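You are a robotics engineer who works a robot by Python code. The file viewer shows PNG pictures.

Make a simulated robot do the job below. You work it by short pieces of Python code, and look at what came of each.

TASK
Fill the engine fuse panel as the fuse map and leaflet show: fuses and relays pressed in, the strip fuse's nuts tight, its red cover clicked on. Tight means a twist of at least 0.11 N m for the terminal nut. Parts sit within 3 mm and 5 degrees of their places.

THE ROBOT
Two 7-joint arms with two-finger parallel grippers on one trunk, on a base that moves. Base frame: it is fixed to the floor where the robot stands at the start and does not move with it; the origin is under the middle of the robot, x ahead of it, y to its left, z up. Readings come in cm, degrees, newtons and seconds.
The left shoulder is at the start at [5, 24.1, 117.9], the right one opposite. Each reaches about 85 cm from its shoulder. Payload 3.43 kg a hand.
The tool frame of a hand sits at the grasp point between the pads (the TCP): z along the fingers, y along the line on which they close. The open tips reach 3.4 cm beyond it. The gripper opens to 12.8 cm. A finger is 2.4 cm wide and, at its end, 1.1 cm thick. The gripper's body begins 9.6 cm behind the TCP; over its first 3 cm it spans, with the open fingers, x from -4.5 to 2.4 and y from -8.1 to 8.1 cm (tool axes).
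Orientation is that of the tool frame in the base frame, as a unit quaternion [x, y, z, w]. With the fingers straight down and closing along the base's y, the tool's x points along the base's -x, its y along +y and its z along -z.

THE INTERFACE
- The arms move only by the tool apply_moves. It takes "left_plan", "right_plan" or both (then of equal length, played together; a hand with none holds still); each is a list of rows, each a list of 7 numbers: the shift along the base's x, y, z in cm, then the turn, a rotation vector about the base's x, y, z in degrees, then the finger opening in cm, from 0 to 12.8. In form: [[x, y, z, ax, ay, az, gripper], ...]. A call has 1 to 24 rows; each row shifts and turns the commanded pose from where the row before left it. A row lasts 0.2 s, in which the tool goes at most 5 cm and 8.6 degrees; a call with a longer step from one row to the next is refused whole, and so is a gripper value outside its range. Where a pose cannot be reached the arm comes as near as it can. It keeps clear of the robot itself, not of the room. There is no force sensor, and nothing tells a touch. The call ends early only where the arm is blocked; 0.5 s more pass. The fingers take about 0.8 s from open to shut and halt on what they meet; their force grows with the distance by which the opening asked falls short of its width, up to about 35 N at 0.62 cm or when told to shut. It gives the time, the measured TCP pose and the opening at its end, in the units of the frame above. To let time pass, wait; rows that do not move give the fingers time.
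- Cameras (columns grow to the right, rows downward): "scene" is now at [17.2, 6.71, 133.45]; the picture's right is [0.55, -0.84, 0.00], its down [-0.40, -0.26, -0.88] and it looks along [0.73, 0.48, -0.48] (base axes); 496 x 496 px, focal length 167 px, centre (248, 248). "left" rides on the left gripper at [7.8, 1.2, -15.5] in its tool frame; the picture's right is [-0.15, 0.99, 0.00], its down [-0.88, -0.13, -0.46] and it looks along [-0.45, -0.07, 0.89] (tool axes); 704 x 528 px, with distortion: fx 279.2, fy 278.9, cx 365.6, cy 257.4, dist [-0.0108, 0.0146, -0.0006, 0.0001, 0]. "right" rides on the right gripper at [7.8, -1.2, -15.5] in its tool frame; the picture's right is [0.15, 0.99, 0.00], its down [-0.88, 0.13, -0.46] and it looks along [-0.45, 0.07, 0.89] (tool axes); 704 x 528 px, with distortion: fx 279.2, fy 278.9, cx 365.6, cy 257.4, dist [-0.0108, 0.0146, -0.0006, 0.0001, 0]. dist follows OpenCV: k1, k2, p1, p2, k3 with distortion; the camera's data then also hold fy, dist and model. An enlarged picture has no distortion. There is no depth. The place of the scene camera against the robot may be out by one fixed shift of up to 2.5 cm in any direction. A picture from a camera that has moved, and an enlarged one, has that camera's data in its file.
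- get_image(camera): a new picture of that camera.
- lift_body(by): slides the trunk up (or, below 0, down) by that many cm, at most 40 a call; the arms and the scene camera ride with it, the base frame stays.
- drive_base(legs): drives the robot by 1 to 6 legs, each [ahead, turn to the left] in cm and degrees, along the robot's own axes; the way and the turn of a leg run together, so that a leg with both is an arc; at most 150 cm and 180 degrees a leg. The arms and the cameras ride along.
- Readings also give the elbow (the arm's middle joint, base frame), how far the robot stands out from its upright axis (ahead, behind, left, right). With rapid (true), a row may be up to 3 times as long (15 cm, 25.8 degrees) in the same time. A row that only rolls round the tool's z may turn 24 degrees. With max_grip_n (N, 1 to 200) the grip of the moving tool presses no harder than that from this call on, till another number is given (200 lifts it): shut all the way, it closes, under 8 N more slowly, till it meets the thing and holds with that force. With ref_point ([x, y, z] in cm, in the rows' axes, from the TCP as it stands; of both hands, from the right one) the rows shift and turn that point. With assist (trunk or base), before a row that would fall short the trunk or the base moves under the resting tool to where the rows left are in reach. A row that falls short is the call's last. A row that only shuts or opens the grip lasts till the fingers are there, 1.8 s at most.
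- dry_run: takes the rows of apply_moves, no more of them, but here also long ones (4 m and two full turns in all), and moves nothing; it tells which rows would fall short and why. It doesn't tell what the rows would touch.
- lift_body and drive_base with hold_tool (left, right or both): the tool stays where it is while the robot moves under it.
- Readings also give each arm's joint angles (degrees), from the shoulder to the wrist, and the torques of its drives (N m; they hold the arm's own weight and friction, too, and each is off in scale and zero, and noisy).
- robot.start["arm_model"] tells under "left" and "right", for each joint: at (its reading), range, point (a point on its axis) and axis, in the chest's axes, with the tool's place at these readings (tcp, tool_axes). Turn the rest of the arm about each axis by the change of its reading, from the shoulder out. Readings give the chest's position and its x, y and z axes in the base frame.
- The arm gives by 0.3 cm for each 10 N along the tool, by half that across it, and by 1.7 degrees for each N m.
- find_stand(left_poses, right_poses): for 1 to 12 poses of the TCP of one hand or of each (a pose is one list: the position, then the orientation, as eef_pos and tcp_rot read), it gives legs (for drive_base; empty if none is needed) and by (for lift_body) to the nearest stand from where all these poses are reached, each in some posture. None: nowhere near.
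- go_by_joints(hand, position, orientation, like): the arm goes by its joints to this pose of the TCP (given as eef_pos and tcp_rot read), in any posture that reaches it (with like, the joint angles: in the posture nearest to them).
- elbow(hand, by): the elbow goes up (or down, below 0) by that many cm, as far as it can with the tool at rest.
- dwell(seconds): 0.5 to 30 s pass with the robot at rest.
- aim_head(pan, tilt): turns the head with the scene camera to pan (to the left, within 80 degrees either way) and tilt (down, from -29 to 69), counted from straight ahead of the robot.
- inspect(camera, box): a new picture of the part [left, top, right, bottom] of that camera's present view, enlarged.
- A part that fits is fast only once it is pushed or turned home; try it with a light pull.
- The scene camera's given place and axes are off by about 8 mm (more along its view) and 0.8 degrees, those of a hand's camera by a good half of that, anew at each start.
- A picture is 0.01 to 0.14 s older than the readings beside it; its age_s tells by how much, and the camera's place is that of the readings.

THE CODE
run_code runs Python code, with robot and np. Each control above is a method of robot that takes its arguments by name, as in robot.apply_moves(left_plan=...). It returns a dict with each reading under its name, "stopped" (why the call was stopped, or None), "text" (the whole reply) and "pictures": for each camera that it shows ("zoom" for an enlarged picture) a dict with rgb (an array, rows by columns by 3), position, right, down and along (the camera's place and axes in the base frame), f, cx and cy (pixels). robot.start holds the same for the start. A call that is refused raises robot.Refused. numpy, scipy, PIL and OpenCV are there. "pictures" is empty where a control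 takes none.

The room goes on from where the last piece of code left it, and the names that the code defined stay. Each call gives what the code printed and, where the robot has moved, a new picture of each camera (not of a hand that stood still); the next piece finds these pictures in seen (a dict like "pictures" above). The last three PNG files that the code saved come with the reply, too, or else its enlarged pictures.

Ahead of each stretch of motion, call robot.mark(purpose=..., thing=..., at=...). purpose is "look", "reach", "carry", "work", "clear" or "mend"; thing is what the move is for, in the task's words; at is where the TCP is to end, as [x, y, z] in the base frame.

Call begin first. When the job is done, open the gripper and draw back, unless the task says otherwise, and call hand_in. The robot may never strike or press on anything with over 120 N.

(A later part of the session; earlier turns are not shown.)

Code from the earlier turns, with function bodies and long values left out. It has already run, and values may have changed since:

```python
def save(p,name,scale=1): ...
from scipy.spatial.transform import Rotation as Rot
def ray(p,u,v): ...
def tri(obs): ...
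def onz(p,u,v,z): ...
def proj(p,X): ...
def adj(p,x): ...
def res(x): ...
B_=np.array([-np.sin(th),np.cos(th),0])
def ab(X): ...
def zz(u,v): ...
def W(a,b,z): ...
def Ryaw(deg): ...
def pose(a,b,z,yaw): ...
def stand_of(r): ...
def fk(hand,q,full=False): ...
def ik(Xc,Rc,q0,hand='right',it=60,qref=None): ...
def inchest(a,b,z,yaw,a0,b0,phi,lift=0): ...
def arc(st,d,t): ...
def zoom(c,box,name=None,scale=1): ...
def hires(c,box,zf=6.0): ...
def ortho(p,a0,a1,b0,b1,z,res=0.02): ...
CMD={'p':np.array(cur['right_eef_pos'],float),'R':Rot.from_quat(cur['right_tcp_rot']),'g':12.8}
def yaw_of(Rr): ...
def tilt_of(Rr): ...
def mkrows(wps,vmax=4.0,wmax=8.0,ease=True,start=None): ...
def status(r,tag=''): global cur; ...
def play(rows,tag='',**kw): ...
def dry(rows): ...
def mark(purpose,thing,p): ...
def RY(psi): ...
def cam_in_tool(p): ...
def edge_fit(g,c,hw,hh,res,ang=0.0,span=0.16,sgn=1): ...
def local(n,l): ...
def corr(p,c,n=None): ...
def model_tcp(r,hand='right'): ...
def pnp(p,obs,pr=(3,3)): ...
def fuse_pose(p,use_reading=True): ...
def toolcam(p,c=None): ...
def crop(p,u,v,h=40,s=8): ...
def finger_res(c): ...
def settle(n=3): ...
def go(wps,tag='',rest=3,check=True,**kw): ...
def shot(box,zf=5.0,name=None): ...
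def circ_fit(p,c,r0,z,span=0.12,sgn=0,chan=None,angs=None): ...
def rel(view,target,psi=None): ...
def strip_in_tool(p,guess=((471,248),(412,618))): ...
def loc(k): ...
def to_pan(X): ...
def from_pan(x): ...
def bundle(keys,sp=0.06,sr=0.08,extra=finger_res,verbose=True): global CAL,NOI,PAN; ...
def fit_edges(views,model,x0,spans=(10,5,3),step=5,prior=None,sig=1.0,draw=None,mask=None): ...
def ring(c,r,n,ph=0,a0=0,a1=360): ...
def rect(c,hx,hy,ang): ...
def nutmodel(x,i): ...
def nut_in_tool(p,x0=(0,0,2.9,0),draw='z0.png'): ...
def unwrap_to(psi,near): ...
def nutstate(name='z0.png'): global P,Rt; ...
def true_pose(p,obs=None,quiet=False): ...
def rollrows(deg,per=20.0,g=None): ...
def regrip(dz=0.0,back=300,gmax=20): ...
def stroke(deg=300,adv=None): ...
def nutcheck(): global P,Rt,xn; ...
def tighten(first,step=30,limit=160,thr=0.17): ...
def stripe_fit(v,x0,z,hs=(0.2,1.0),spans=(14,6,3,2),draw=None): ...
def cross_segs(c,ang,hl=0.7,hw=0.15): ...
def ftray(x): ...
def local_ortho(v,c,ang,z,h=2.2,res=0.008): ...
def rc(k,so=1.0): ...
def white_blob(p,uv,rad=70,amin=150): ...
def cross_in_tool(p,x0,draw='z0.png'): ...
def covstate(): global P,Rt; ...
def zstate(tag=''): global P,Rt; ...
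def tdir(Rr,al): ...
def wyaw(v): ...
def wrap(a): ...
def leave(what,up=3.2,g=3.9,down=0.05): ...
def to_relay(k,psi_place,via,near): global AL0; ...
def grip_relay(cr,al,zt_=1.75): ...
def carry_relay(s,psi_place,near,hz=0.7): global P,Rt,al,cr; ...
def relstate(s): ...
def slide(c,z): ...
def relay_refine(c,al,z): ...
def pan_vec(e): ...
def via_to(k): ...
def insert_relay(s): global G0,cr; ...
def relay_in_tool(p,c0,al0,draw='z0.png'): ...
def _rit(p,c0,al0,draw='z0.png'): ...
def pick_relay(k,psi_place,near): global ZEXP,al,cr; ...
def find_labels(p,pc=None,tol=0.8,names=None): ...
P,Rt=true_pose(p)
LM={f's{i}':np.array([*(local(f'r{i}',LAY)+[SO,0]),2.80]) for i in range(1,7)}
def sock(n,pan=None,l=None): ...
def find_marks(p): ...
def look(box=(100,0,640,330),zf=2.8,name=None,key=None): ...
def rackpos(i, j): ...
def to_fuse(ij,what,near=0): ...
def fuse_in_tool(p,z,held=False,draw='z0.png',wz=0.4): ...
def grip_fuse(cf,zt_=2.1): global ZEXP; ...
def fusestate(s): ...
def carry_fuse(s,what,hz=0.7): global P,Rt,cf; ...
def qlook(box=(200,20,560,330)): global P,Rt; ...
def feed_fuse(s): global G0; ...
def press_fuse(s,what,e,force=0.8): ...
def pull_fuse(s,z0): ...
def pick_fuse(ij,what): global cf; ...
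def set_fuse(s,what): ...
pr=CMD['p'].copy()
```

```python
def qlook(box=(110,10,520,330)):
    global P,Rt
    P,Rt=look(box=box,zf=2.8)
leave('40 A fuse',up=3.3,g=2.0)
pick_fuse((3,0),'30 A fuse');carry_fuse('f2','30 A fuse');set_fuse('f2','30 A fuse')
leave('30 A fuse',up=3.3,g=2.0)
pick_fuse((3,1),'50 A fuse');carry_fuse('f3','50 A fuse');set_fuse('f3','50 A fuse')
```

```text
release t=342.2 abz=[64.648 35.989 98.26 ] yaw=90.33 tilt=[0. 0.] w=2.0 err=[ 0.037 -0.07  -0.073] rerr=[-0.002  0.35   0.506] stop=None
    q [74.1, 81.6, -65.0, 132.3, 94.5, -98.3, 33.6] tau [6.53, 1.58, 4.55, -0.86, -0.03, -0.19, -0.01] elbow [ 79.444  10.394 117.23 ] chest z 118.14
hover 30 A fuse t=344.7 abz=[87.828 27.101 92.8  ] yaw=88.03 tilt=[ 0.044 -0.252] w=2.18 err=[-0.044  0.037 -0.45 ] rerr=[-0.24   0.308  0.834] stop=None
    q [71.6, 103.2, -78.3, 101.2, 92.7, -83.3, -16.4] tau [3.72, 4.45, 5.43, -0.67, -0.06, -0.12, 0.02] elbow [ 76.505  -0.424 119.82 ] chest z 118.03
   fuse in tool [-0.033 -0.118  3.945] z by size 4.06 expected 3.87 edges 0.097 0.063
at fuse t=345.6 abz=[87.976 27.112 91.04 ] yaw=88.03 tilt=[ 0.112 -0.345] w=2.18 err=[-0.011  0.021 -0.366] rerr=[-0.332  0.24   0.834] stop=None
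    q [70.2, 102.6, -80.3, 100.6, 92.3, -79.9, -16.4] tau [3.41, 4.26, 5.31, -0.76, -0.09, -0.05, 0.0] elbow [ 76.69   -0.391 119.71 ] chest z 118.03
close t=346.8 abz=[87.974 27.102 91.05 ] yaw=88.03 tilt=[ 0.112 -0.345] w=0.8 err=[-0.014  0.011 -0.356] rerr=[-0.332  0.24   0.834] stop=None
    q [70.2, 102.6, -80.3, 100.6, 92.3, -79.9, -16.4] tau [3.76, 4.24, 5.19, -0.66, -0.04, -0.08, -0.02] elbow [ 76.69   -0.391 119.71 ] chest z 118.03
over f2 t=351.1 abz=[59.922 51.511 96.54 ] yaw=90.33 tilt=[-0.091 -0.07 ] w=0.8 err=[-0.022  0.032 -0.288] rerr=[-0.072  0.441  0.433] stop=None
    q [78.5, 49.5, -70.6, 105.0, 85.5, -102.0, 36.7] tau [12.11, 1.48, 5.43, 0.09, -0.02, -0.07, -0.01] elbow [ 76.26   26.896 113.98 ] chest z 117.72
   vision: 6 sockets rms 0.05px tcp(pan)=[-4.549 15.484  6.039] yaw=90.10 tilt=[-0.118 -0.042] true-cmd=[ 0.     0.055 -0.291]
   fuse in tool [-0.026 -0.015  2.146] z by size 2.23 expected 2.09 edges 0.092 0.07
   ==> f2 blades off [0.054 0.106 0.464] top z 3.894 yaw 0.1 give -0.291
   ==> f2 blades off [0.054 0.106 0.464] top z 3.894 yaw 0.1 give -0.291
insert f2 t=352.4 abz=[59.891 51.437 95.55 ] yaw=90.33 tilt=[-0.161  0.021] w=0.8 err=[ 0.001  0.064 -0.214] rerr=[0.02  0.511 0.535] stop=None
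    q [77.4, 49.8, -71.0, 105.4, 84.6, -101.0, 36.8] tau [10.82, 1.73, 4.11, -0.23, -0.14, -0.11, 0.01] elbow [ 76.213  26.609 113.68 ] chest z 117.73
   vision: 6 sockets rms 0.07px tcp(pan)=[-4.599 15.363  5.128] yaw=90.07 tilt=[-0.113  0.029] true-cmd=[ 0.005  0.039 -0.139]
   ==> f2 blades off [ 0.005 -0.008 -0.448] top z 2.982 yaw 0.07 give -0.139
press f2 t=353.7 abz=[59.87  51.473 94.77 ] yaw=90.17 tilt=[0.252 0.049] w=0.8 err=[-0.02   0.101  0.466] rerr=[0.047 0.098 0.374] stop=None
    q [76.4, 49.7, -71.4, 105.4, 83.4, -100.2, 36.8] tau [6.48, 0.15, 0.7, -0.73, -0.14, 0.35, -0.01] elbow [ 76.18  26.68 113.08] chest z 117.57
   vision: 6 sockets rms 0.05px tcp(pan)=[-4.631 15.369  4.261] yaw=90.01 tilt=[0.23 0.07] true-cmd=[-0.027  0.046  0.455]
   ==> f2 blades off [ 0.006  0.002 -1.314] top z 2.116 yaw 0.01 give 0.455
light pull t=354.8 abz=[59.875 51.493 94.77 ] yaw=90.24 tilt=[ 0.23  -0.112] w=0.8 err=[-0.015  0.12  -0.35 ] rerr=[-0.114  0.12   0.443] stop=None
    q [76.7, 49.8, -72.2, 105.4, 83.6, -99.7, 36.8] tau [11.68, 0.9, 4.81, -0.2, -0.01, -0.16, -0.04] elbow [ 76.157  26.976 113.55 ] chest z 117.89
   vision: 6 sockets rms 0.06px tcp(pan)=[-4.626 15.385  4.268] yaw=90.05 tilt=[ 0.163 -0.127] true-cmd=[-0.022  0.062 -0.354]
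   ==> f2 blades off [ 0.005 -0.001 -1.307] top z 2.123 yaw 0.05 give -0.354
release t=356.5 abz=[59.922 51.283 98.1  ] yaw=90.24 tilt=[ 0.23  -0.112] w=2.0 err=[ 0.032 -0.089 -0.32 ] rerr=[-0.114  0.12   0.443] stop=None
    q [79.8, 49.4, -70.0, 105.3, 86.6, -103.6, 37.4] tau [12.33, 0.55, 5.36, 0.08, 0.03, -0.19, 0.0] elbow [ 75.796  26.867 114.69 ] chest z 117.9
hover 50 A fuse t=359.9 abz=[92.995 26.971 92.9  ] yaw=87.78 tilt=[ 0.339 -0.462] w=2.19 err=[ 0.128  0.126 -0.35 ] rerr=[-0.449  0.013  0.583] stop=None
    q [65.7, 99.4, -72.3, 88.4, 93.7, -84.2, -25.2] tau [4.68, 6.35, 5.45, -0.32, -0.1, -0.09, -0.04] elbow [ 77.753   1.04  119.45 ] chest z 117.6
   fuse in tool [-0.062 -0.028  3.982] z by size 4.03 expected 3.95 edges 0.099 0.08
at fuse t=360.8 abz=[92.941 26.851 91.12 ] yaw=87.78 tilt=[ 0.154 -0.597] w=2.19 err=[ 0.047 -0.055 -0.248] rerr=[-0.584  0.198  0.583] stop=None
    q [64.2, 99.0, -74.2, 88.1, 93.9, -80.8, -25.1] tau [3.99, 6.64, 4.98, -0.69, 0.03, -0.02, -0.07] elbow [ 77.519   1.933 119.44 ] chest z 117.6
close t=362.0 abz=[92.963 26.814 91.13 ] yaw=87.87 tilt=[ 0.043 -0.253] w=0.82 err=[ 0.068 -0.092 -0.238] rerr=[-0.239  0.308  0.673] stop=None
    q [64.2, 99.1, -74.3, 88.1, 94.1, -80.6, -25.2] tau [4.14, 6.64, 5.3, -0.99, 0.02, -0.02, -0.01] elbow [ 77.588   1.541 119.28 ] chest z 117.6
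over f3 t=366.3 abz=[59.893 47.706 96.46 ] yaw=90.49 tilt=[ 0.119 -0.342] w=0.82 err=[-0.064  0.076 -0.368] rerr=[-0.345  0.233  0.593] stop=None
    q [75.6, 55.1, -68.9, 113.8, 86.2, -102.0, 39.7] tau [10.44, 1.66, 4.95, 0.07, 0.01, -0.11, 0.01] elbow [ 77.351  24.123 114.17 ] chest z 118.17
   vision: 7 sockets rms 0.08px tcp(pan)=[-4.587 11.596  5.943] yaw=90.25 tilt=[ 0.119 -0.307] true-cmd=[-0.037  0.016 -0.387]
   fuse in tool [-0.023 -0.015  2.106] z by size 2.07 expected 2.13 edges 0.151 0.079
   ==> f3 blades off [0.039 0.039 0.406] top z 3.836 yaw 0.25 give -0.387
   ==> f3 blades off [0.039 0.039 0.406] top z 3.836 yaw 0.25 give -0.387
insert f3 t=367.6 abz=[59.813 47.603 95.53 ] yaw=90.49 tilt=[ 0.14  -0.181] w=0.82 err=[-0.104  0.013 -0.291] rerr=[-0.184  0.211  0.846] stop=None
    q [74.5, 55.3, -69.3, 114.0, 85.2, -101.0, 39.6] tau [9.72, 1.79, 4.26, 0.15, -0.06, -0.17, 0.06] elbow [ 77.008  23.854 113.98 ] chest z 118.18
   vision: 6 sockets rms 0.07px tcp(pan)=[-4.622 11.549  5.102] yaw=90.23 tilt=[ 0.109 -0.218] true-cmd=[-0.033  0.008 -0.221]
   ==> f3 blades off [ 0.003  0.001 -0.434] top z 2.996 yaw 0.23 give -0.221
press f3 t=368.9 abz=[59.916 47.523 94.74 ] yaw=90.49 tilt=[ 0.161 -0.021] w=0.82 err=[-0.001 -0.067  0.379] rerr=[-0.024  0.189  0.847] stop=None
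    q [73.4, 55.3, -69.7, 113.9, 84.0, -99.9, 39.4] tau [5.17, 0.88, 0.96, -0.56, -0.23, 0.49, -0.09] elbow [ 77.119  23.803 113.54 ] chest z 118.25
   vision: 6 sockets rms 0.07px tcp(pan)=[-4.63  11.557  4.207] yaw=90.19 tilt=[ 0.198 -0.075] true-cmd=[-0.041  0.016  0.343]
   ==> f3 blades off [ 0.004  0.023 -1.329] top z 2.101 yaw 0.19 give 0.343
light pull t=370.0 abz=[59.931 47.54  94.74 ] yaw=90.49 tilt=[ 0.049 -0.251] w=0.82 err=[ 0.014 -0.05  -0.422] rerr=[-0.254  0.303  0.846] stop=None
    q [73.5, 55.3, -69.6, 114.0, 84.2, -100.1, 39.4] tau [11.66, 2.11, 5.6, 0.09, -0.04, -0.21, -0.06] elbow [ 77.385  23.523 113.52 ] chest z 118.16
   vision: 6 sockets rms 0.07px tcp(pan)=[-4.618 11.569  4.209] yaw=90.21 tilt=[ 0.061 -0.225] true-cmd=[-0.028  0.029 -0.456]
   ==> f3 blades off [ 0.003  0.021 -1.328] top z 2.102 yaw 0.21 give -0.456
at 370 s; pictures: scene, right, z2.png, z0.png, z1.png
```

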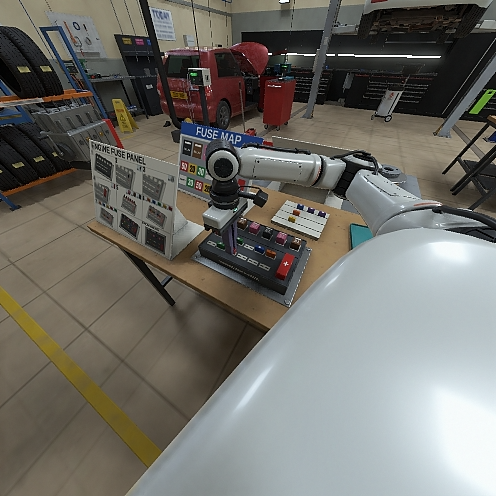

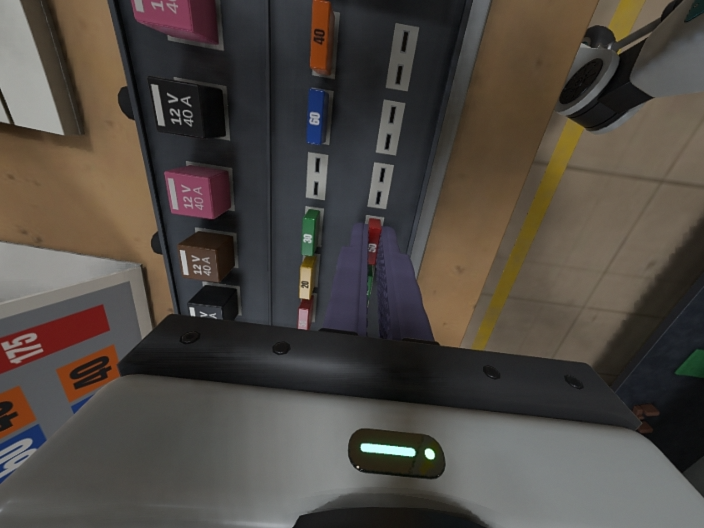

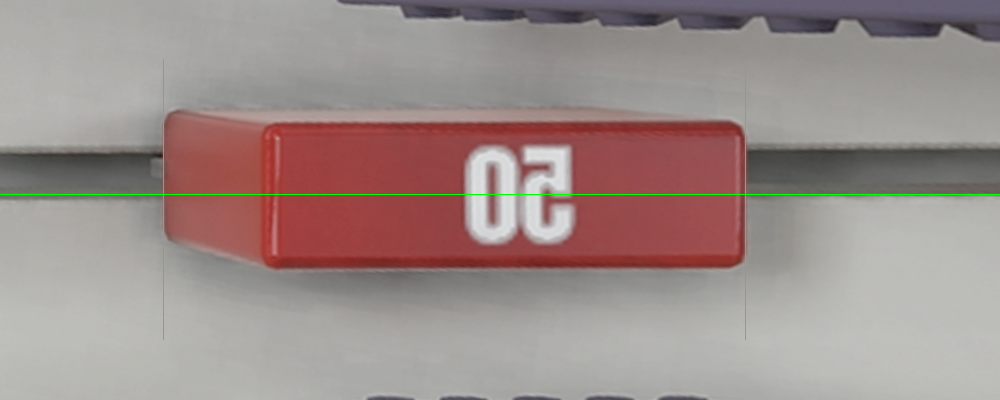

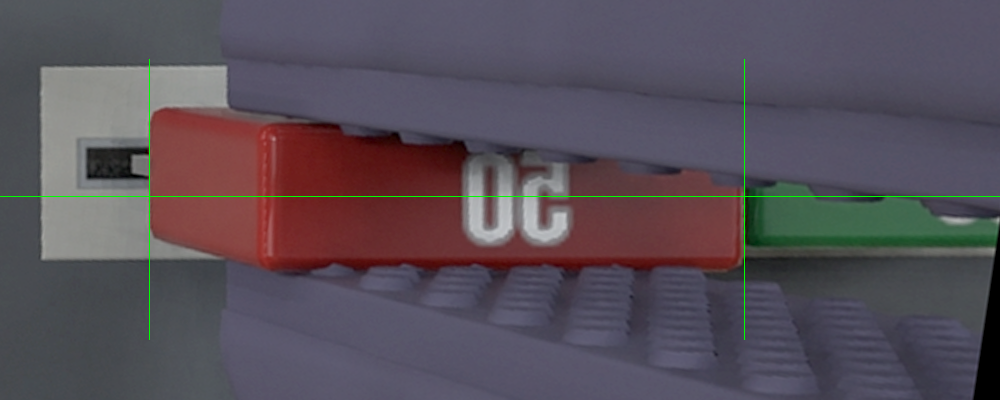

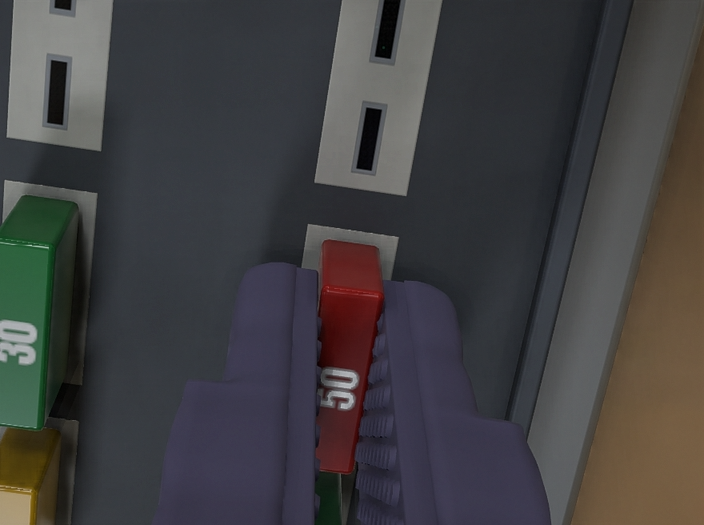

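```python
CMD['p']=CMD['p']+[0,0,-0.28];CMD['R']=Rot.from_euler('z',0.25,degrees=True)*CMD['R']
leave('50 A fuse',up=3.3,g=2.0)
pick_fuse((1,0),'20 A fuse');carry_fuse('f4','20 A fuse');set_fuse('f4','20 A fuse')
leave('20 A fuse',up=3.3,g=2.0)
pick_fuse((1,2),'60 A fuse');carry_fuse('f5','60 A fuse');set_fuse('f5','60 A fuse')
```

```text
release t=371.5 abz=[59.974 47.621 98.08 ] yaw=90.49 tilt=[ 0.14  -0.181] w=1.99 err=[ 0.056  0.031 -0.102] rerr=[-0.185  0.211  0.596] stop=None
    q [76.9, 54.7, -67.2, 113.6, 87.9, -104.2, 40.0] tau [11.42, 0.54, 4.73, -0.59, -0.02, -0.18, -0.01] elbow [ 77.154  24.239 114.26 ] chest z 118.17
hover 20 A fuse t=374.5 abz=[88.281 36.625 93.32 ] yaw=87.46 tilt=[ 0.085 -0.505] w=2.17 err=[-0.01 -0.03  0.07] rerr=[-0.49   0.266  0.261] stop=None
    q [64.2, 85.4, -64.6, 88.7, 87.8, -90.1, -11.2] tau [7.82, 5.53, 5.76, -0.31, -0.05, -0.12, 0.02] elbow [ 79.097   7.856 117.28 ] chest z 118.17
   fuse in tool [-0.125 -0.015  4.38 ] z by size 4.37 expected 4.39 edges 0.093 0.078
at fuse t=375.7 abz=[88.356 36.864 90.8  ] yaw=87.46 tilt=[ 0.085 -0.505] w=2.17 err=[ 0.046  0.085 -0.17 ] rerr=[-0.49   0.266  0.261] stop=None
    q [61.8, 84.8, -65.9, 88.1, 87.5, -86.3, -11.2] tau [7.07, 5.79, 5.14, -0.46, 0.02, -0.1, 0.04] elbow [ 79.324   8.5   116.6  ] chest z 118.17
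close t=376.7 abz=[88.344 36.857 90.79 ] yaw=87.46 tilt=[ 0.085 -0.505] w=0.79 err=[ 0.033  0.077 -0.18 ] rerr=[-0.49   0.266  0.261] stop=None
    q [61.8, 84.8, -65.9, 88.1, 87.5, -86.3, -11.2] tau [7.27, 5.53, 5.65, -0.26, -0.04, -0.13, 0.01] elbow [ 79.324   8.5   116.6  ] chest z 118.17
over f4 t=380.6 abz=[59.863 43.818 96.61 ] yaw=90.17 tilt=[0. 0.] w=0.79 err=[-0.107  0.038 -0.218] rerr=[-0.002  0.35   0.273] stop=None
    q [75.3, 61.3, -67.8, 122.0, 88.9, -101.6, 42.3] tau [9.97, 1.68, 4.82, -0.34, -0.01, -0.11, 0.03] elbow [ 78.157  20.837 114.27 ] chest z 117.82
   vision: 5 sockets rms 0.06px tcp(pan)=[-4.531  7.766  6.222] yaw=90.04 tilt=[-0.055  0.011] true-cmd=[ 0.018  0.036 -0.108]
   fuse in tool [ 0.073 -0.015  1.961] z by size 1.96 expected 1.96 edges 0.096 0.085
   ==> f4 blades off [ 0.078 -0.006  0.831] top z 4.261 yaw 0.04 give -0.108
   ==> f4 blades off [ 0.078 -0.006  0.831] top z 4.261 yaw 0.04 give -0.108
insert f4 t=381.9 abz=[59.851 43.738 95.46 ] yaw=90.17 tilt=[0.091 0.07 ] w=0.79 err=[-0.04  -0.048  0.063] rerr=[0.068 0.259 0.31 ] stop=None
    q [73.7, 61.5, -68.6, 122.4, 87.1, -100.0, 42.3] tau [8.44, 1.5, 3.54, 0.18, 0.17, 0.09, 0.01] elbow [ 78.303  20.725 114.09 ] chest z 117.83
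   vision: 5 sockets rms 0.06px tcp(pan)=[-4.615  7.747  4.96 ] yaw=90.01 tilt=[0.012 0.115] true-cmd=[0.014 0.01  0.06 ]
   ==> f4 blades off [ 0.002 -0.016 -0.432] top z 2.998 yaw 0.01 give 0.06
press f4 t=383.2 abz=[59.898 43.87  94.69 ] yaw=90.24 tilt=[ 0.161 -0.021] w=0.79 err=[0.006 0.085 0.753] rerr=[-0.023  0.189  0.379] stop=None
    q [72.6, 61.5, -69.1, 122.2, 85.8, -99.0, 42.0] tau [5.29, 0.75, 1.14, -0.49, -0.2, 0.29, -0.02] elbow [ 78.45   20.768 113.47 ] chest z 117.87
   vision: 5 sockets rms 0.06px tcp(pan)=[-4.62   7.768  4.091] yaw=90.01 tilt=[0.077 0.09 ] true-cmd=[0.008 0.031 0.651]
   ==> f4 blades off [ 0.002  0.003 -1.3  ] top z 2.13 yaw 0.01 give 0.651
light pull t=384.3 abz=[59.91  43.877 94.7  ] yaw=90.24 tilt=[-0.021 -0.161] w=0.79 err=[ 0.019  0.092 -0.067] rerr=[-0.162  0.372  0.379] stop=None
    q [72.6, 61.5, -69.0, 122.2, 86.1, -99.2, 42.0] tau [9.99, 2.49, 5.27, 0.24, 0.07, -0.03, -0.04] elbow [ 78.45   20.768 113.47 ] chest z 117.77
   vision: 5 sockets rms 0.04px tcp(pan)=[-4.606  7.782  4.099] yaw=90.04 tilt=[-0.092 -0.082] true-cmd=[ 0.022  0.046 -0.17 ]
   ==> f4 blades off [-0.     0.001 -1.292] top z 2.138 yaw 0.04 give -0.17
release t=386.0 abz=[59.866 43.754 98.07 ] yaw=90.33 tilt=[0. 0.] w=1.97 err=[-0.025 -0.031  0.003] rerr=[-0.002  0.35   0.47 ] stop=None
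    q [76.3, 60.8, -66.3, 121.8, 90.6, -103.5, 42.7] tau [10.22, 0.96, 4.68, -0.58, 0.0, -0.18, 0.04] elbow [ 78.364  21.102 115.03 ] chest z 117.78
hover 60 A fuse t=389.2 abz=[98.329 36.382 93.21 ] yaw=87.55 tilt=[-0.025 -0.16 ] w=2.21 err=[ 0.048  0.164 -0.04 ] rerr=[-0.145  0.375  0.352] stop=None
    q [69.3, 76.3, -63.8, 59.5, 82.7, -92.7, -32.3] tau [8.46, 5.37, 4.58, 0.42, -0.05, -0.07, 0.09] elbow [ 79.697  12.771 115.69 ] chest z 118.07
   fuse in tool [ 0.018 -0.087  4.331] z by size 4.38 expected 4.3 edges 0.116 0.065
at fuse t=390.2 abz=[98.254 36.185 90.94 ] yaw=87.55 tilt=[-0.025 -0.16 ] w=2.21 err=[-0.111 -0.012 -0.079] rerr=[-0.145  0.375  0.352] stop=None
    q [66.2, 76.1, -64.3, 59.1, 83.8, -89.3, -32.4] tau [8.39, 6.01, 4.22, 0.36, -0.04, -0.03, 0.02] elbow [ 79.562  12.735 115.02 ] chest z 118.07
close t=391.3 abz=[98.304 36.254 91.06 ] yaw=87.55 tilt=[-0.025 -0.16 ] w=0.77 err=[-0.061  0.057  0.041] rerr=[-0.145  0.375  0.352] stop=None
    q [66.3, 75.9, -64.3, 58.7, 83.7, -89.4, -32.6] tau [8.76, 5.45, 4.41, -0.1, -0.03, -0.14, 0.03] elbow [ 79.676  12.963 114.93 ] chest z 118.07
over f5 t=395.4 abz=[60.057 40.148 96.81 ] yaw=90.17 tilt=[-0.203 -0.3  ] w=0.77 err=[ 0.075  0.219 -0.018] rerr=[-0.301  0.554  0.272] stop=None
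    q [76.1, 67.8, -68.2, 129.4, 91.9, -100.2, 43.8] tau [8.32, 1.73, 4.62, -0.41, 0.08, -0.15, 0.02] elbow [ 79.165  17.299 115.12 ] chest z 117.52
   vision: 5 sockets rms 0.09px tcp(pan)=[-4.533  4.001  6.282] yaw=90.04 tilt=[-0.244 -0.103] true-cmd=[ 0.017  0.121 -0.048]
   fuse in tool [-0.02  -0.015  2.123] z by size 2.16 expected 2.09 edges 0.12 0.074
   ==> f5 blades off [0.059 0.16  0.729] top z 4.159 yaw 0.04 give -0.048
   ==> f5 blades off [0.059 0.16  0.729] top z 4.159 yaw 0.04 give -0.048
insert f5 t=396.7 abz=[59.966 39.924 95.68 ] yaw=90.17 tilt=[-0.182 -0.14 ] w=0.77 err=[0.041 0.156 0.182] rerr=[-0.14   0.532  0.317] stop=None
    q [74.5, 68.3, -69.1, 130.0, 90.1, -98.6, 43.7] tau [6.9, 1.04, 3.18, -0.4, -0.14, -0.03, 0.02] elbow [ 79.064  17.078 114.7  ] chest z 117.53
   vision: 5 sockets rms 0.07px tcp(pan)=[-4.584  3.855  5.128] yaw=90.03 tilt=[-0.286 -0.061] true-cmd=[0.024 0.135 0.128]
   ==> f5 blades off [ 0.003  0.018 -0.424] top z 3.006 yaw 0.03 give 0.128
press f5 t=398.0 abz=[59.979 39.859 94.61 ] yaw=90.17 tilt=[-0.091 -0.07 ] w=0.77 err=[0.054 0.09  0.572] rerr=[-0.071  0.441  0.317] stop=None
    q [73.2, 68.4, -69.7, 130.1, 88.3, -97.4, 43.6] tau [4.28, 1.47, 0.47, -0.94, -0.13, 0.23, 0.04] elbow [ 79.124  17.3   114.38 ] chest z 117.5
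   vision: 5 sockets rms 0.07px tcp(pan)=[-4.603  3.858  4.183] yaw=90.03 tilt=[-0.122  0.059] true-cmd=[0.005 0.138 0.642]
   ==> f5 blades off [-0.     0.033 -1.37 ] top z 2.06 yaw 0.03 give 0.642
light pull t=399.1 abz=[59.991 39.866 94.61 ] yaw=90.33 tilt=[-0.182 -0.14 ] w=0.77 err=[ 0.066  0.097 -0.188] rerr=[-0.141  0.532  0.477] stop=None
    q [73.2, 68.4, -69.6, 130.1, 88.6, -97.5, 43.6] tau [8.54, 2.51, 4.7, -0.55, 0.04, -0.23, 0.04] elbow [ 79.124  17.3   114.38 ] chest z 117.49
   vision: 5 sockets rms 0.08px tcp(pan)=[-4.589  3.866  4.186] yaw=90.06 tilt=[-0.279 -0.045] true-cmd=[ 0.019  0.147 -0.115]
   ==> f5 blades off [-0.001  0.031 -1.367] top z 2.063 yaw 0.06 give -0.115
at 399 s; pictures: scene, right, z2.png, z0.png, z1.png
```

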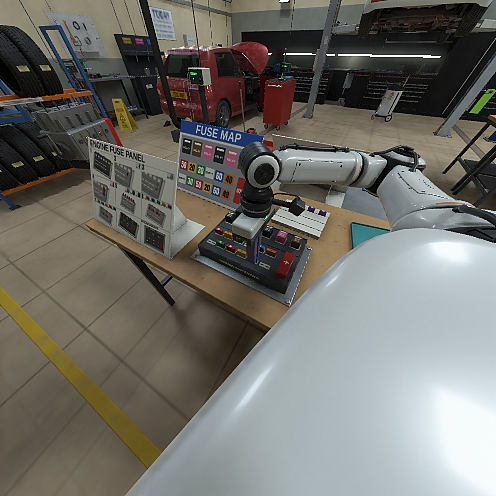

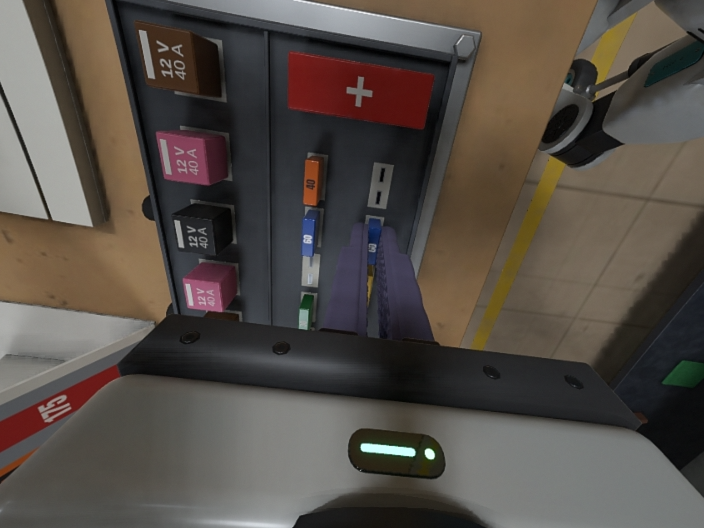

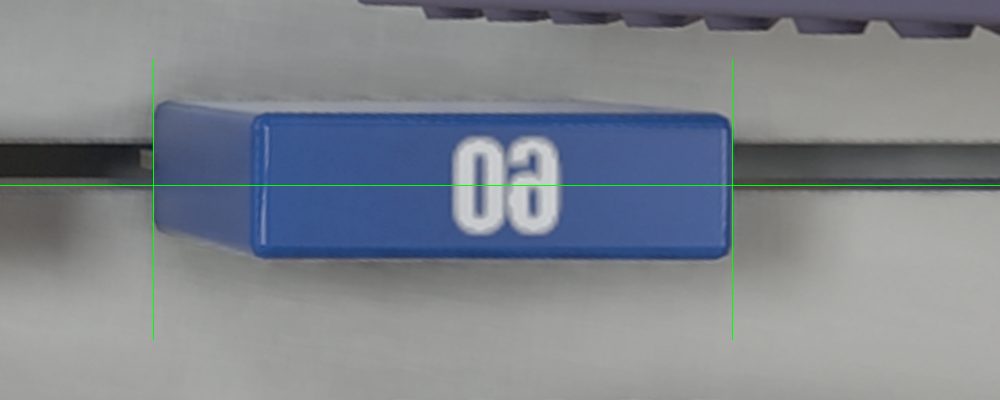

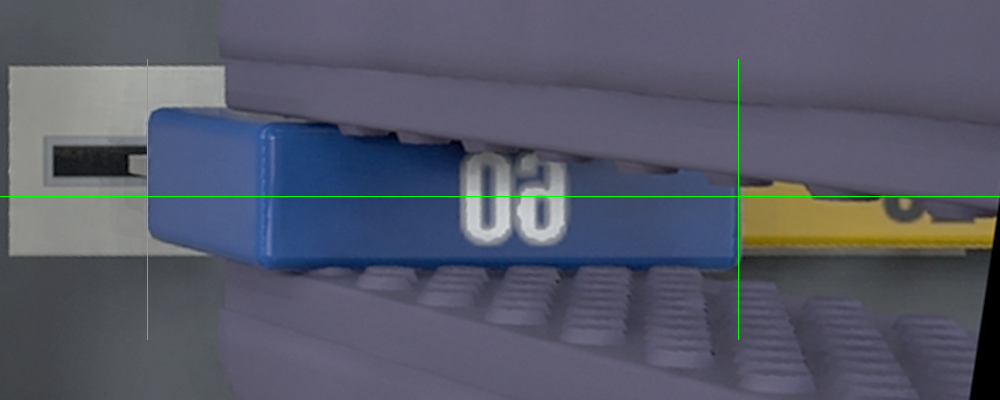

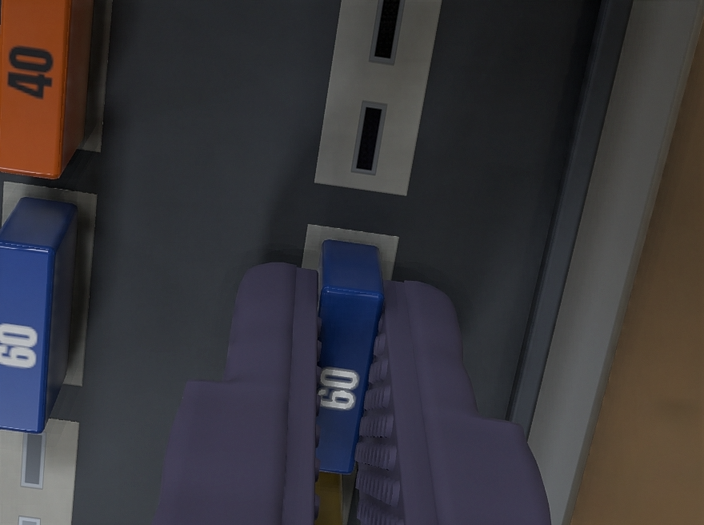

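```python
leave('60 A fuse',up=3.3,g=2.0)
pick_fuse((1,1),'40 A fuse')
from PIL import Image
Image.fromarray(np.zeros((8,8,3),np.uint8)).save('tiny.png')
```

```text
release t=400.6 abz=[59.891 39.841 98.04 ] yaw=90.33 tilt=[-0.182 -0.14 ] w=1.97 err=[-0.034  0.072 -0.058] rerr=[-0.141  0.532  0.477] stop=None
    q [77.1, 67.7, -66.4, 129.7, 93.9, -102.0, 44.5] tau [8.89, 0.72, 4.47, -1.18, 0.01, -0.19, 0.0] elbow [ 79.317  17.589 115.01 ] chest z 117.5
hover 40 A fuse t=403.7 abz=[93.17 36.54 93.33] yaw=87.87 tilt=[ 0.296 -0.209] w=2.17 err=[-0.116  0.104  0.08 ] rerr=[-0.197  0.055  0.674] stop=None
    q [66.3, 82.0, -64.5, 76.3, 86.0, -91.3, -20.9] tau [7.32, 4.88, 5.25, -0.34, -0.12, -0.04, 0.02] elbow [ 79.113   9.707 116.11 ] chest z 117.93
   fuse in tool [ 0.017 -0.122  4.345] z by size 4.29 expected 4.38 edges 0.093 0.085
at fuse t=404.7 abz=[93.326 36.581 91.06 ] yaw=87.87 tilt=[ 0.296 -0.209] w=2.17 err=[-0.08   0.167  0.055] rerr=[-0.197  0.055  0.674] stop=None
    q [63.8, 81.6, -65.5, 75.6, 86.4, -87.8, -21.1] tau [7.61, 6.0, 5.26, -0.35, 0.0, 0.05, -0.05] elbow [ 79.557  10.198 116.08 ] chest z 117.93
close t=406.1 abz=[93.336 36.578 91.06 ] yaw=87.87 tilt=[ 0.296 -0.209] w=0.81 err=[-0.07   0.164  0.055] rerr=[-0.197  0.055  0.674] stop=None
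    q [63.8, 81.6, -65.5, 75.6, 86.3, -87.7, -21.1] tau [7.75, 5.77, 5.06, -0.04, -0.05, -0.1, -0.01] elbow [ 79.557  10.198 116.08 ] chest z 117.93
at 406 s; pictures: scene, right, z2.png, tiny.png
```

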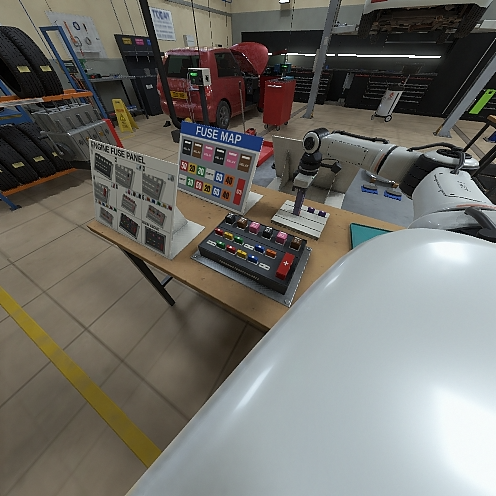

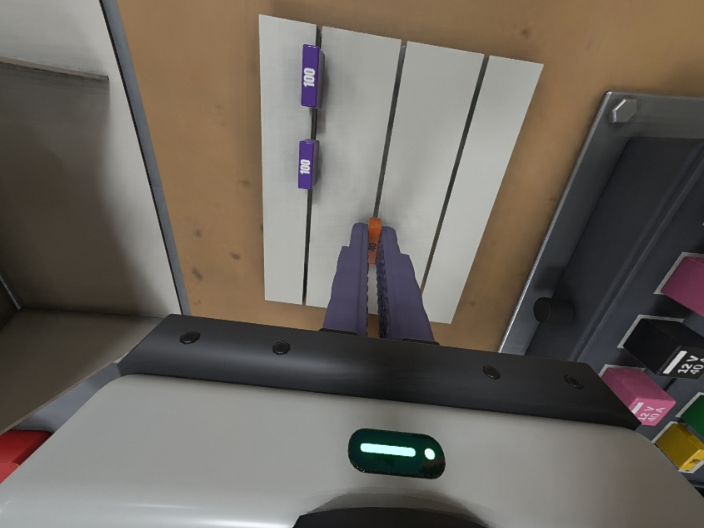

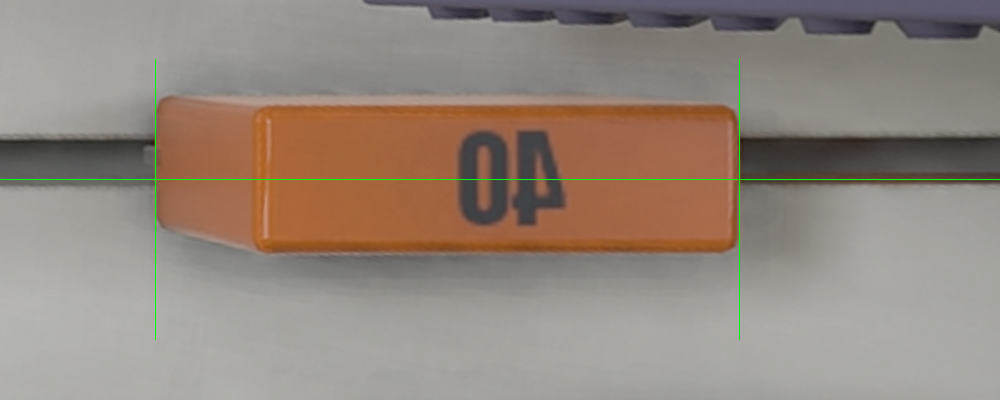

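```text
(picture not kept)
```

```python
carry_fuse('f6','40 A fuse')
Image.fromarray(np.zeros((8,8,3),np.uint8)).save('tiny.png')
```

```text
over f6 t=410.0 abz=[59.922 35.988 96.8  ] yaw=90.24 tilt=[-0.112 -0.23 ] w=0.81 err=[-0.074 -0.091 -0.028] rerr=[-0.232  0.463  0.342] stop=None
    q [73.9, 74.6, -66.4, 137.2, 93.2, -98.7, 45.0] tau [7.0, 2.41, 4.17, -0.44, -0.03, -0.13, -0.03] elbow [ 79.345  14.11  115.98 ] chest z 117.95
   vision: 4 sockets rms 0.10px tcp(pan)=[-4.651  0.061  6.299] yaw=89.98 tilt=[-0.008 -0.072] true-cmd=[-0.101  0.031 -0.031]
   fuse in tool [ 0.033 -0.015  2.105] z by size 2.12 expected 2.09 edges 0.12 0.111
   ==> f6 blades off [-0.036  0.022  0.764] top z 4.194 yaw -0.02 give -0.031
at 410 s; pictures: scene, right, z0.png, tiny.png
```

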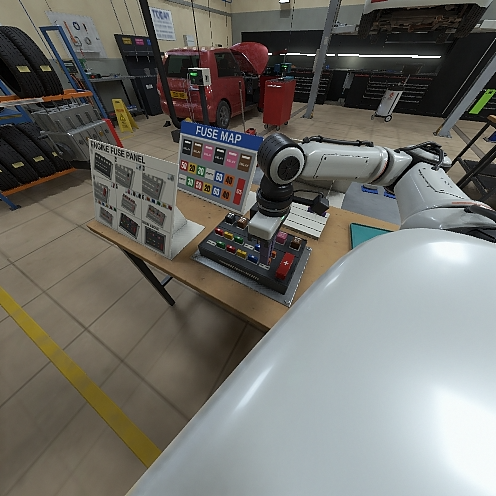

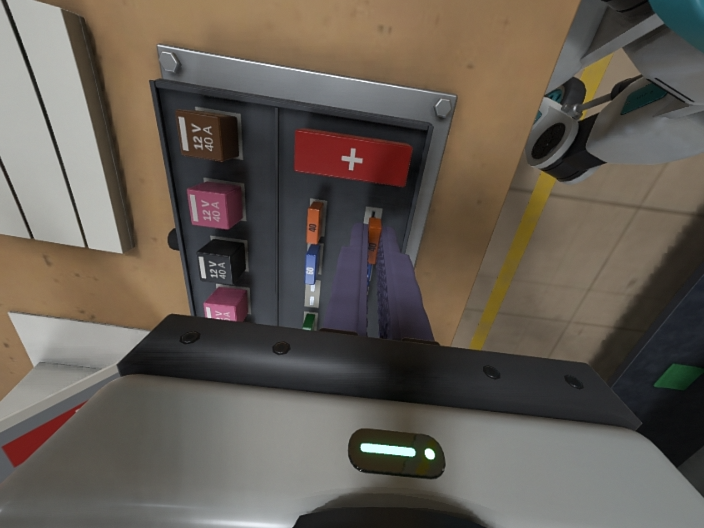

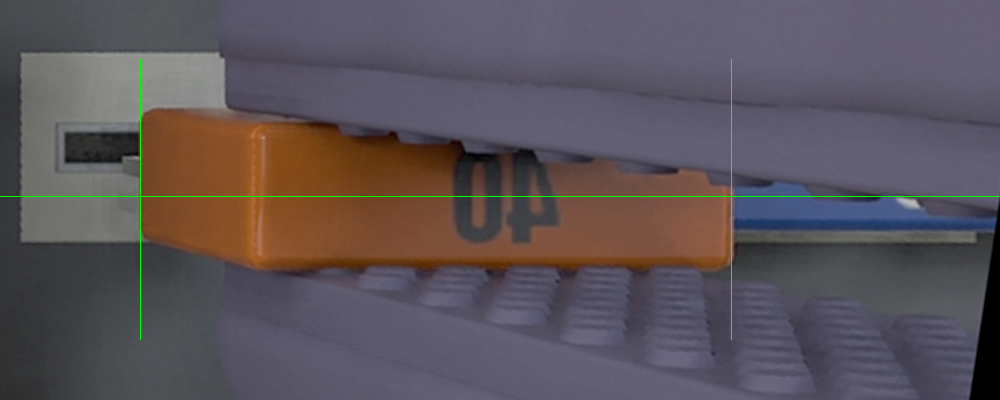

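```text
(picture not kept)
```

```python
set_fuse('f6','40 A fuse')
Image.fromarray(np.zeros((8,8,3),np.uint8)).save('tiny.png')
```

```text
==> f6 blades off [-0.036  0.022  0.764] top z 4.194 yaw -0.02 give -0.031
insert f6 t=411.3 abz=[59.952 36.135 95.47 ] yaw=90.24 tilt=[-0.112 -0.23 ] w=0.81 err=[-0.081  0.078  0.006] rerr=[-0.232  0.463  0.324] stop=None
    q [72.0, 74.9, -67.5, 137.2, 90.7, -96.9, 44.5] tau [6.07, 2.75, 3.0, -0.66, -0.2, 0.05, -0.01] elbow [ 79.402  13.556 115.57 ] chest z 117.96
   vision: 4 sockets rms 0.12px tcp(pan)=[-4.594  0.091  5.073] yaw=89.99 tilt=[-0.07  -0.106] true-cmd=[-0.081  0.082  0.107]
   ==> f6 blades off [ 0.014  0.047 -0.462] top z 2.968 yaw -0.01 give 0.107
press f6 t=412.6 abz=[59.799 36.032 94.61 ] yaw=90.33 tilt=[0.182 0.14 ] w=0.81 err=[-0.233 -0.026  0.606] rerr=[0.137 0.168 0.416] stop=None
    q [70.6, 75.0, -68.3, 137.4, 88.8, -95.8, 44.4] tau [3.04, 1.42, 0.02, -1.0, -0.37, 0.3, 0.01] elbow [ 79.392  13.445 114.94 ] chest z 117.96
   vision: 4 sockets rms 0.11px tcp(pan)=[-4.615  0.071  4.133] yaw=89.99 tilt=[0.206 0.061] true-cmd=[-0.102  0.062  0.627]
   ==> f6 blades off [ 0.02   0.044 -1.402] top z 2.028 yaw -0.01 give 0.627
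light pull t=413.7 abz=[59.811 36.039 94.61 ] yaw=90.24 tilt=[ 0.07  -0.091] w=0.81 err=[-0.221 -0.019 -0.122] rerr=[-0.093  0.28   0.325] stop=None
    q [70.7, 75.1, -68.1, 137.4, 89.1, -95.9, 44.5] tau [6.25, 2.32, 4.11, -0.1, -0.01, -0.2, -0.03] elbow [ 79.392  13.445 114.94 ] chest z 117.81
   vision: 4 sockets rms 0.10px tcp(pan)=[-4.602  0.081  4.14 ] yaw=90.00 tilt=[ 0.029 -0.065] true-cmd=[-0.089  0.072 -0.094]
   ==> f6 blades off [ 0.016  0.042 -1.396] top z 2.034 yaw 0.0 give -0.094
at 414 s; pictures: scene, right, z1.png, tiny.png
```

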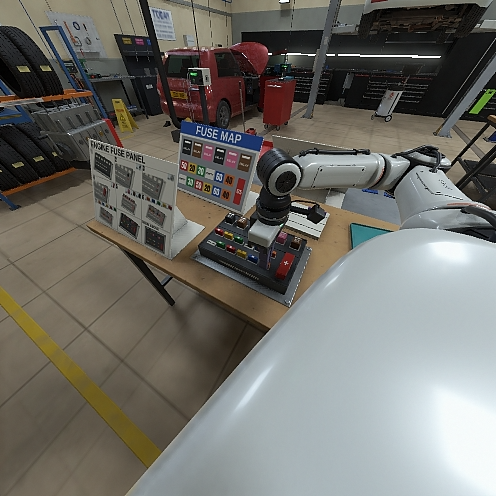

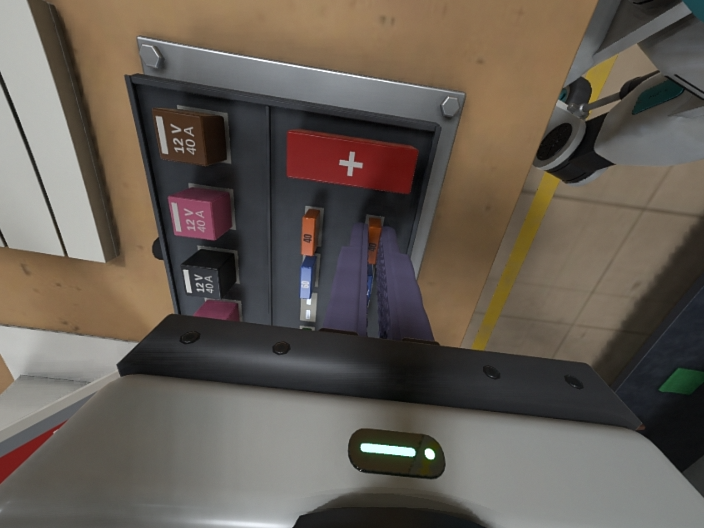

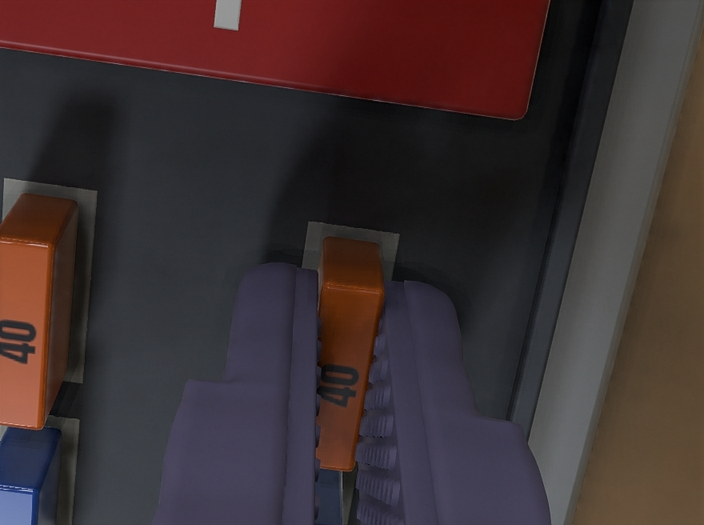

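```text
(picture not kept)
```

```python
print(CMD)
Image.fromarray(np.zeros((8,8,3),np.uint8)).save('tiny.png')
```

```text
{'p': array([48.478, 50.536, 94.732]), 'R': Rotation.from_matrix(array([[ 0.261, -0.965,  0.006],
                            [-0.965, -0.261,  0.002],
                            [-0.   , -0.006, -1.   ]])), 'g': 0.0}
at 414 s; pictures: tiny.png
```

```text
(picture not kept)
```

```python
pr=CMD['p'].copy();pe=W(63,40,112)
mark('clear','40 A fuse',pe)
go([dict(p=pr-[0,0,0.05],g=2.0,n=1),dict(n=1),dict(p=pr+[0,0,3.4],v=1.7),dict(p=pr+[0,0,6.4],n=1),dict(p=pe,g=12.8,gramp=True,n=4)],'clear')
shot([200,100,520,340],3.0,'z0.png')
r=robot.inspect(camera='scene',box=[170,115,330,310]);Image.fromarray(r['pictures']['zoom']['rgb']).save('z1.png')
```

```text
clear t=416.9 abz=[ 62.805  40.003 112.04 ] yaw=90.24 tilt=[-0.021 -0.161] w=12.77 err=[-0.195  0.003  0.04 ] rerr=[-0.162  0.372  0.324] stop=None
    q [106.2, 65.6, -72.7, 116.2, 112.0, -115.2, 39.7] tau [8.01, -1.65, 4.04, -1.87, -0.13, -0.03, 0.03] elbow [ 78.784  18.491 122.45 ] chest z 117.75
at 417 s; pictures: scene, right, z0.png, z1.png
```

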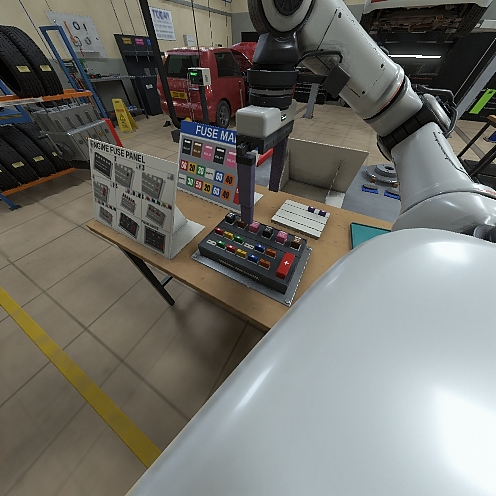

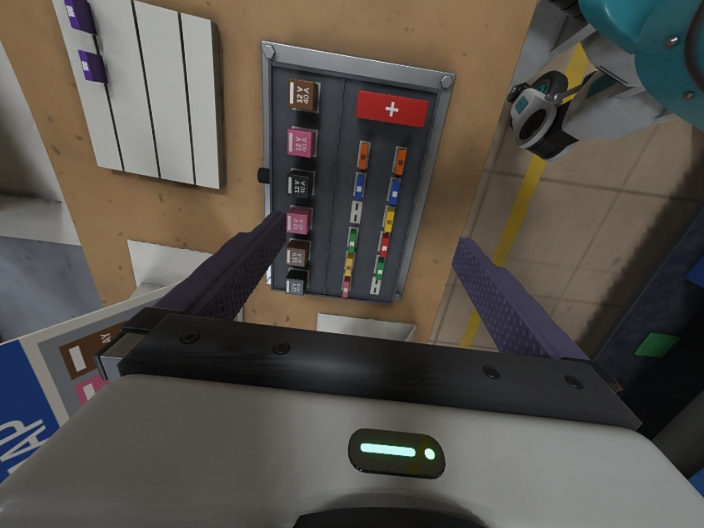

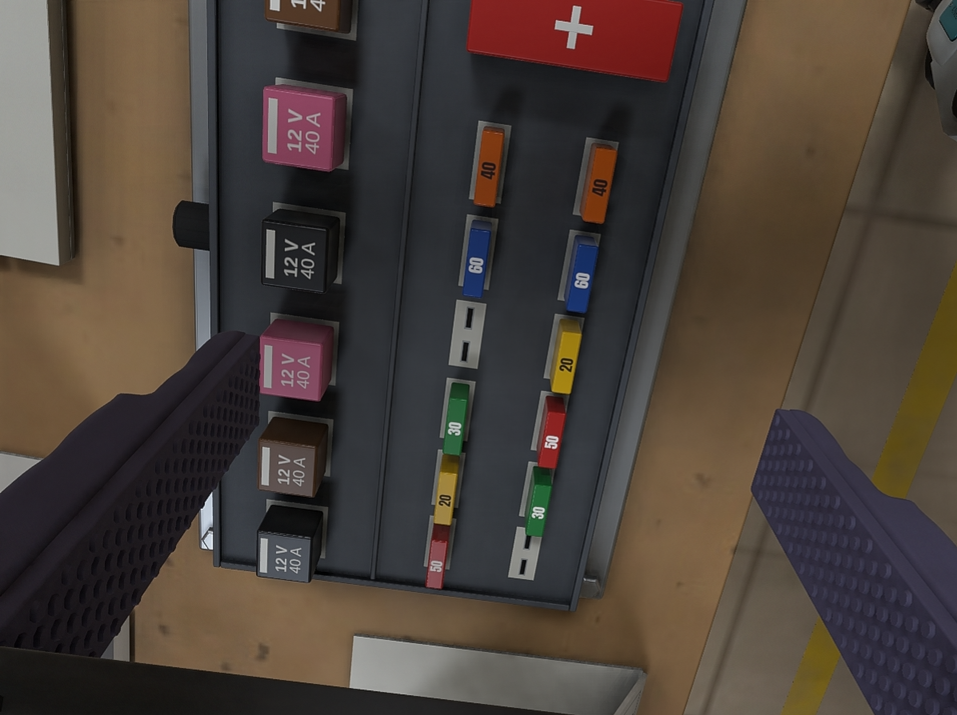

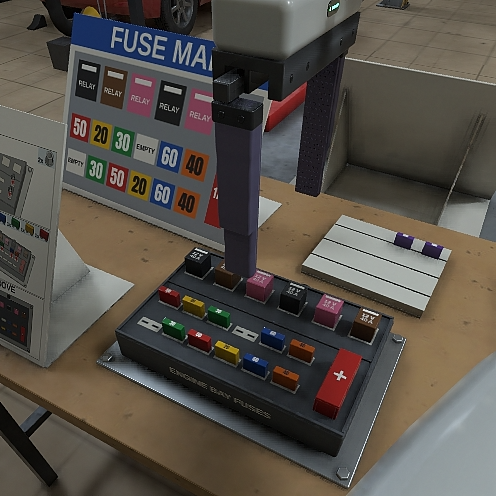

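```python
print({k:np.round(v,3) for k,v in LM.items()})
try: qlook()
except Exception as e: print('qlook',repr(e))
shot([270,55,450,190],5.0,'z0.png')
r=robot.inspect(camera='scene',box=[250,225,325,300]);Image.fromarray(r['pictures']['zoom']['rgb']).save('z1.png')
```

```text
{'s1': array([ 8.575, 19.55 ,  2.8  ]), 's2': array([ 8.575, 14.55 ,  2.8  ]), 's3': array([8.575, 9.55 , 2.8  ]), 's4': array([8.575, 4.55 , 2.8  ]), 's5': array([ 8.575, -0.45 ,  2.8  ]), 's6': array([ 8.575, -5.45 ,  2.8  ]), 'cx': array([-2.447, -5.452,  2.735])}
   vision: 6 sockets rms 0.06px tcp(pan)=[-1.542  3.919 21.553] yaw=90.00 tilt=[-0.062 -0.146] true-cmd=[-0.009 -0.021  0.05 ]
at 417 s; pictures: z0.png, z1.png
```

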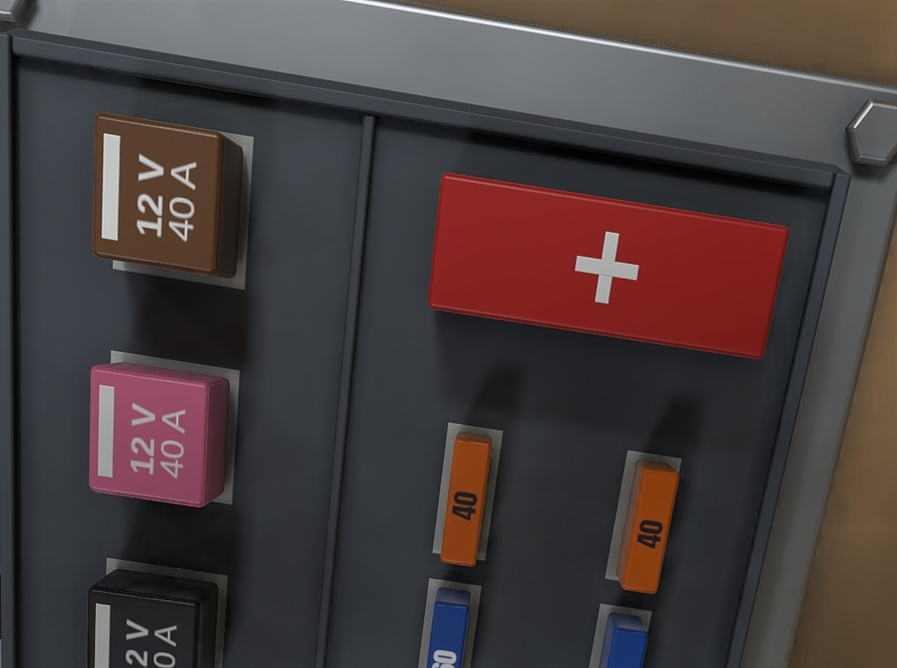

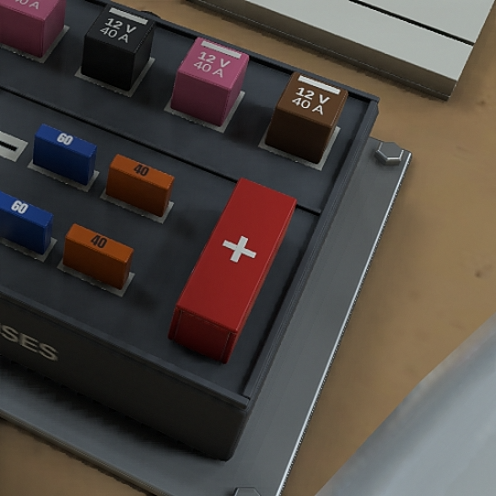

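Request:
hand_in()

```text
Handed in.
```

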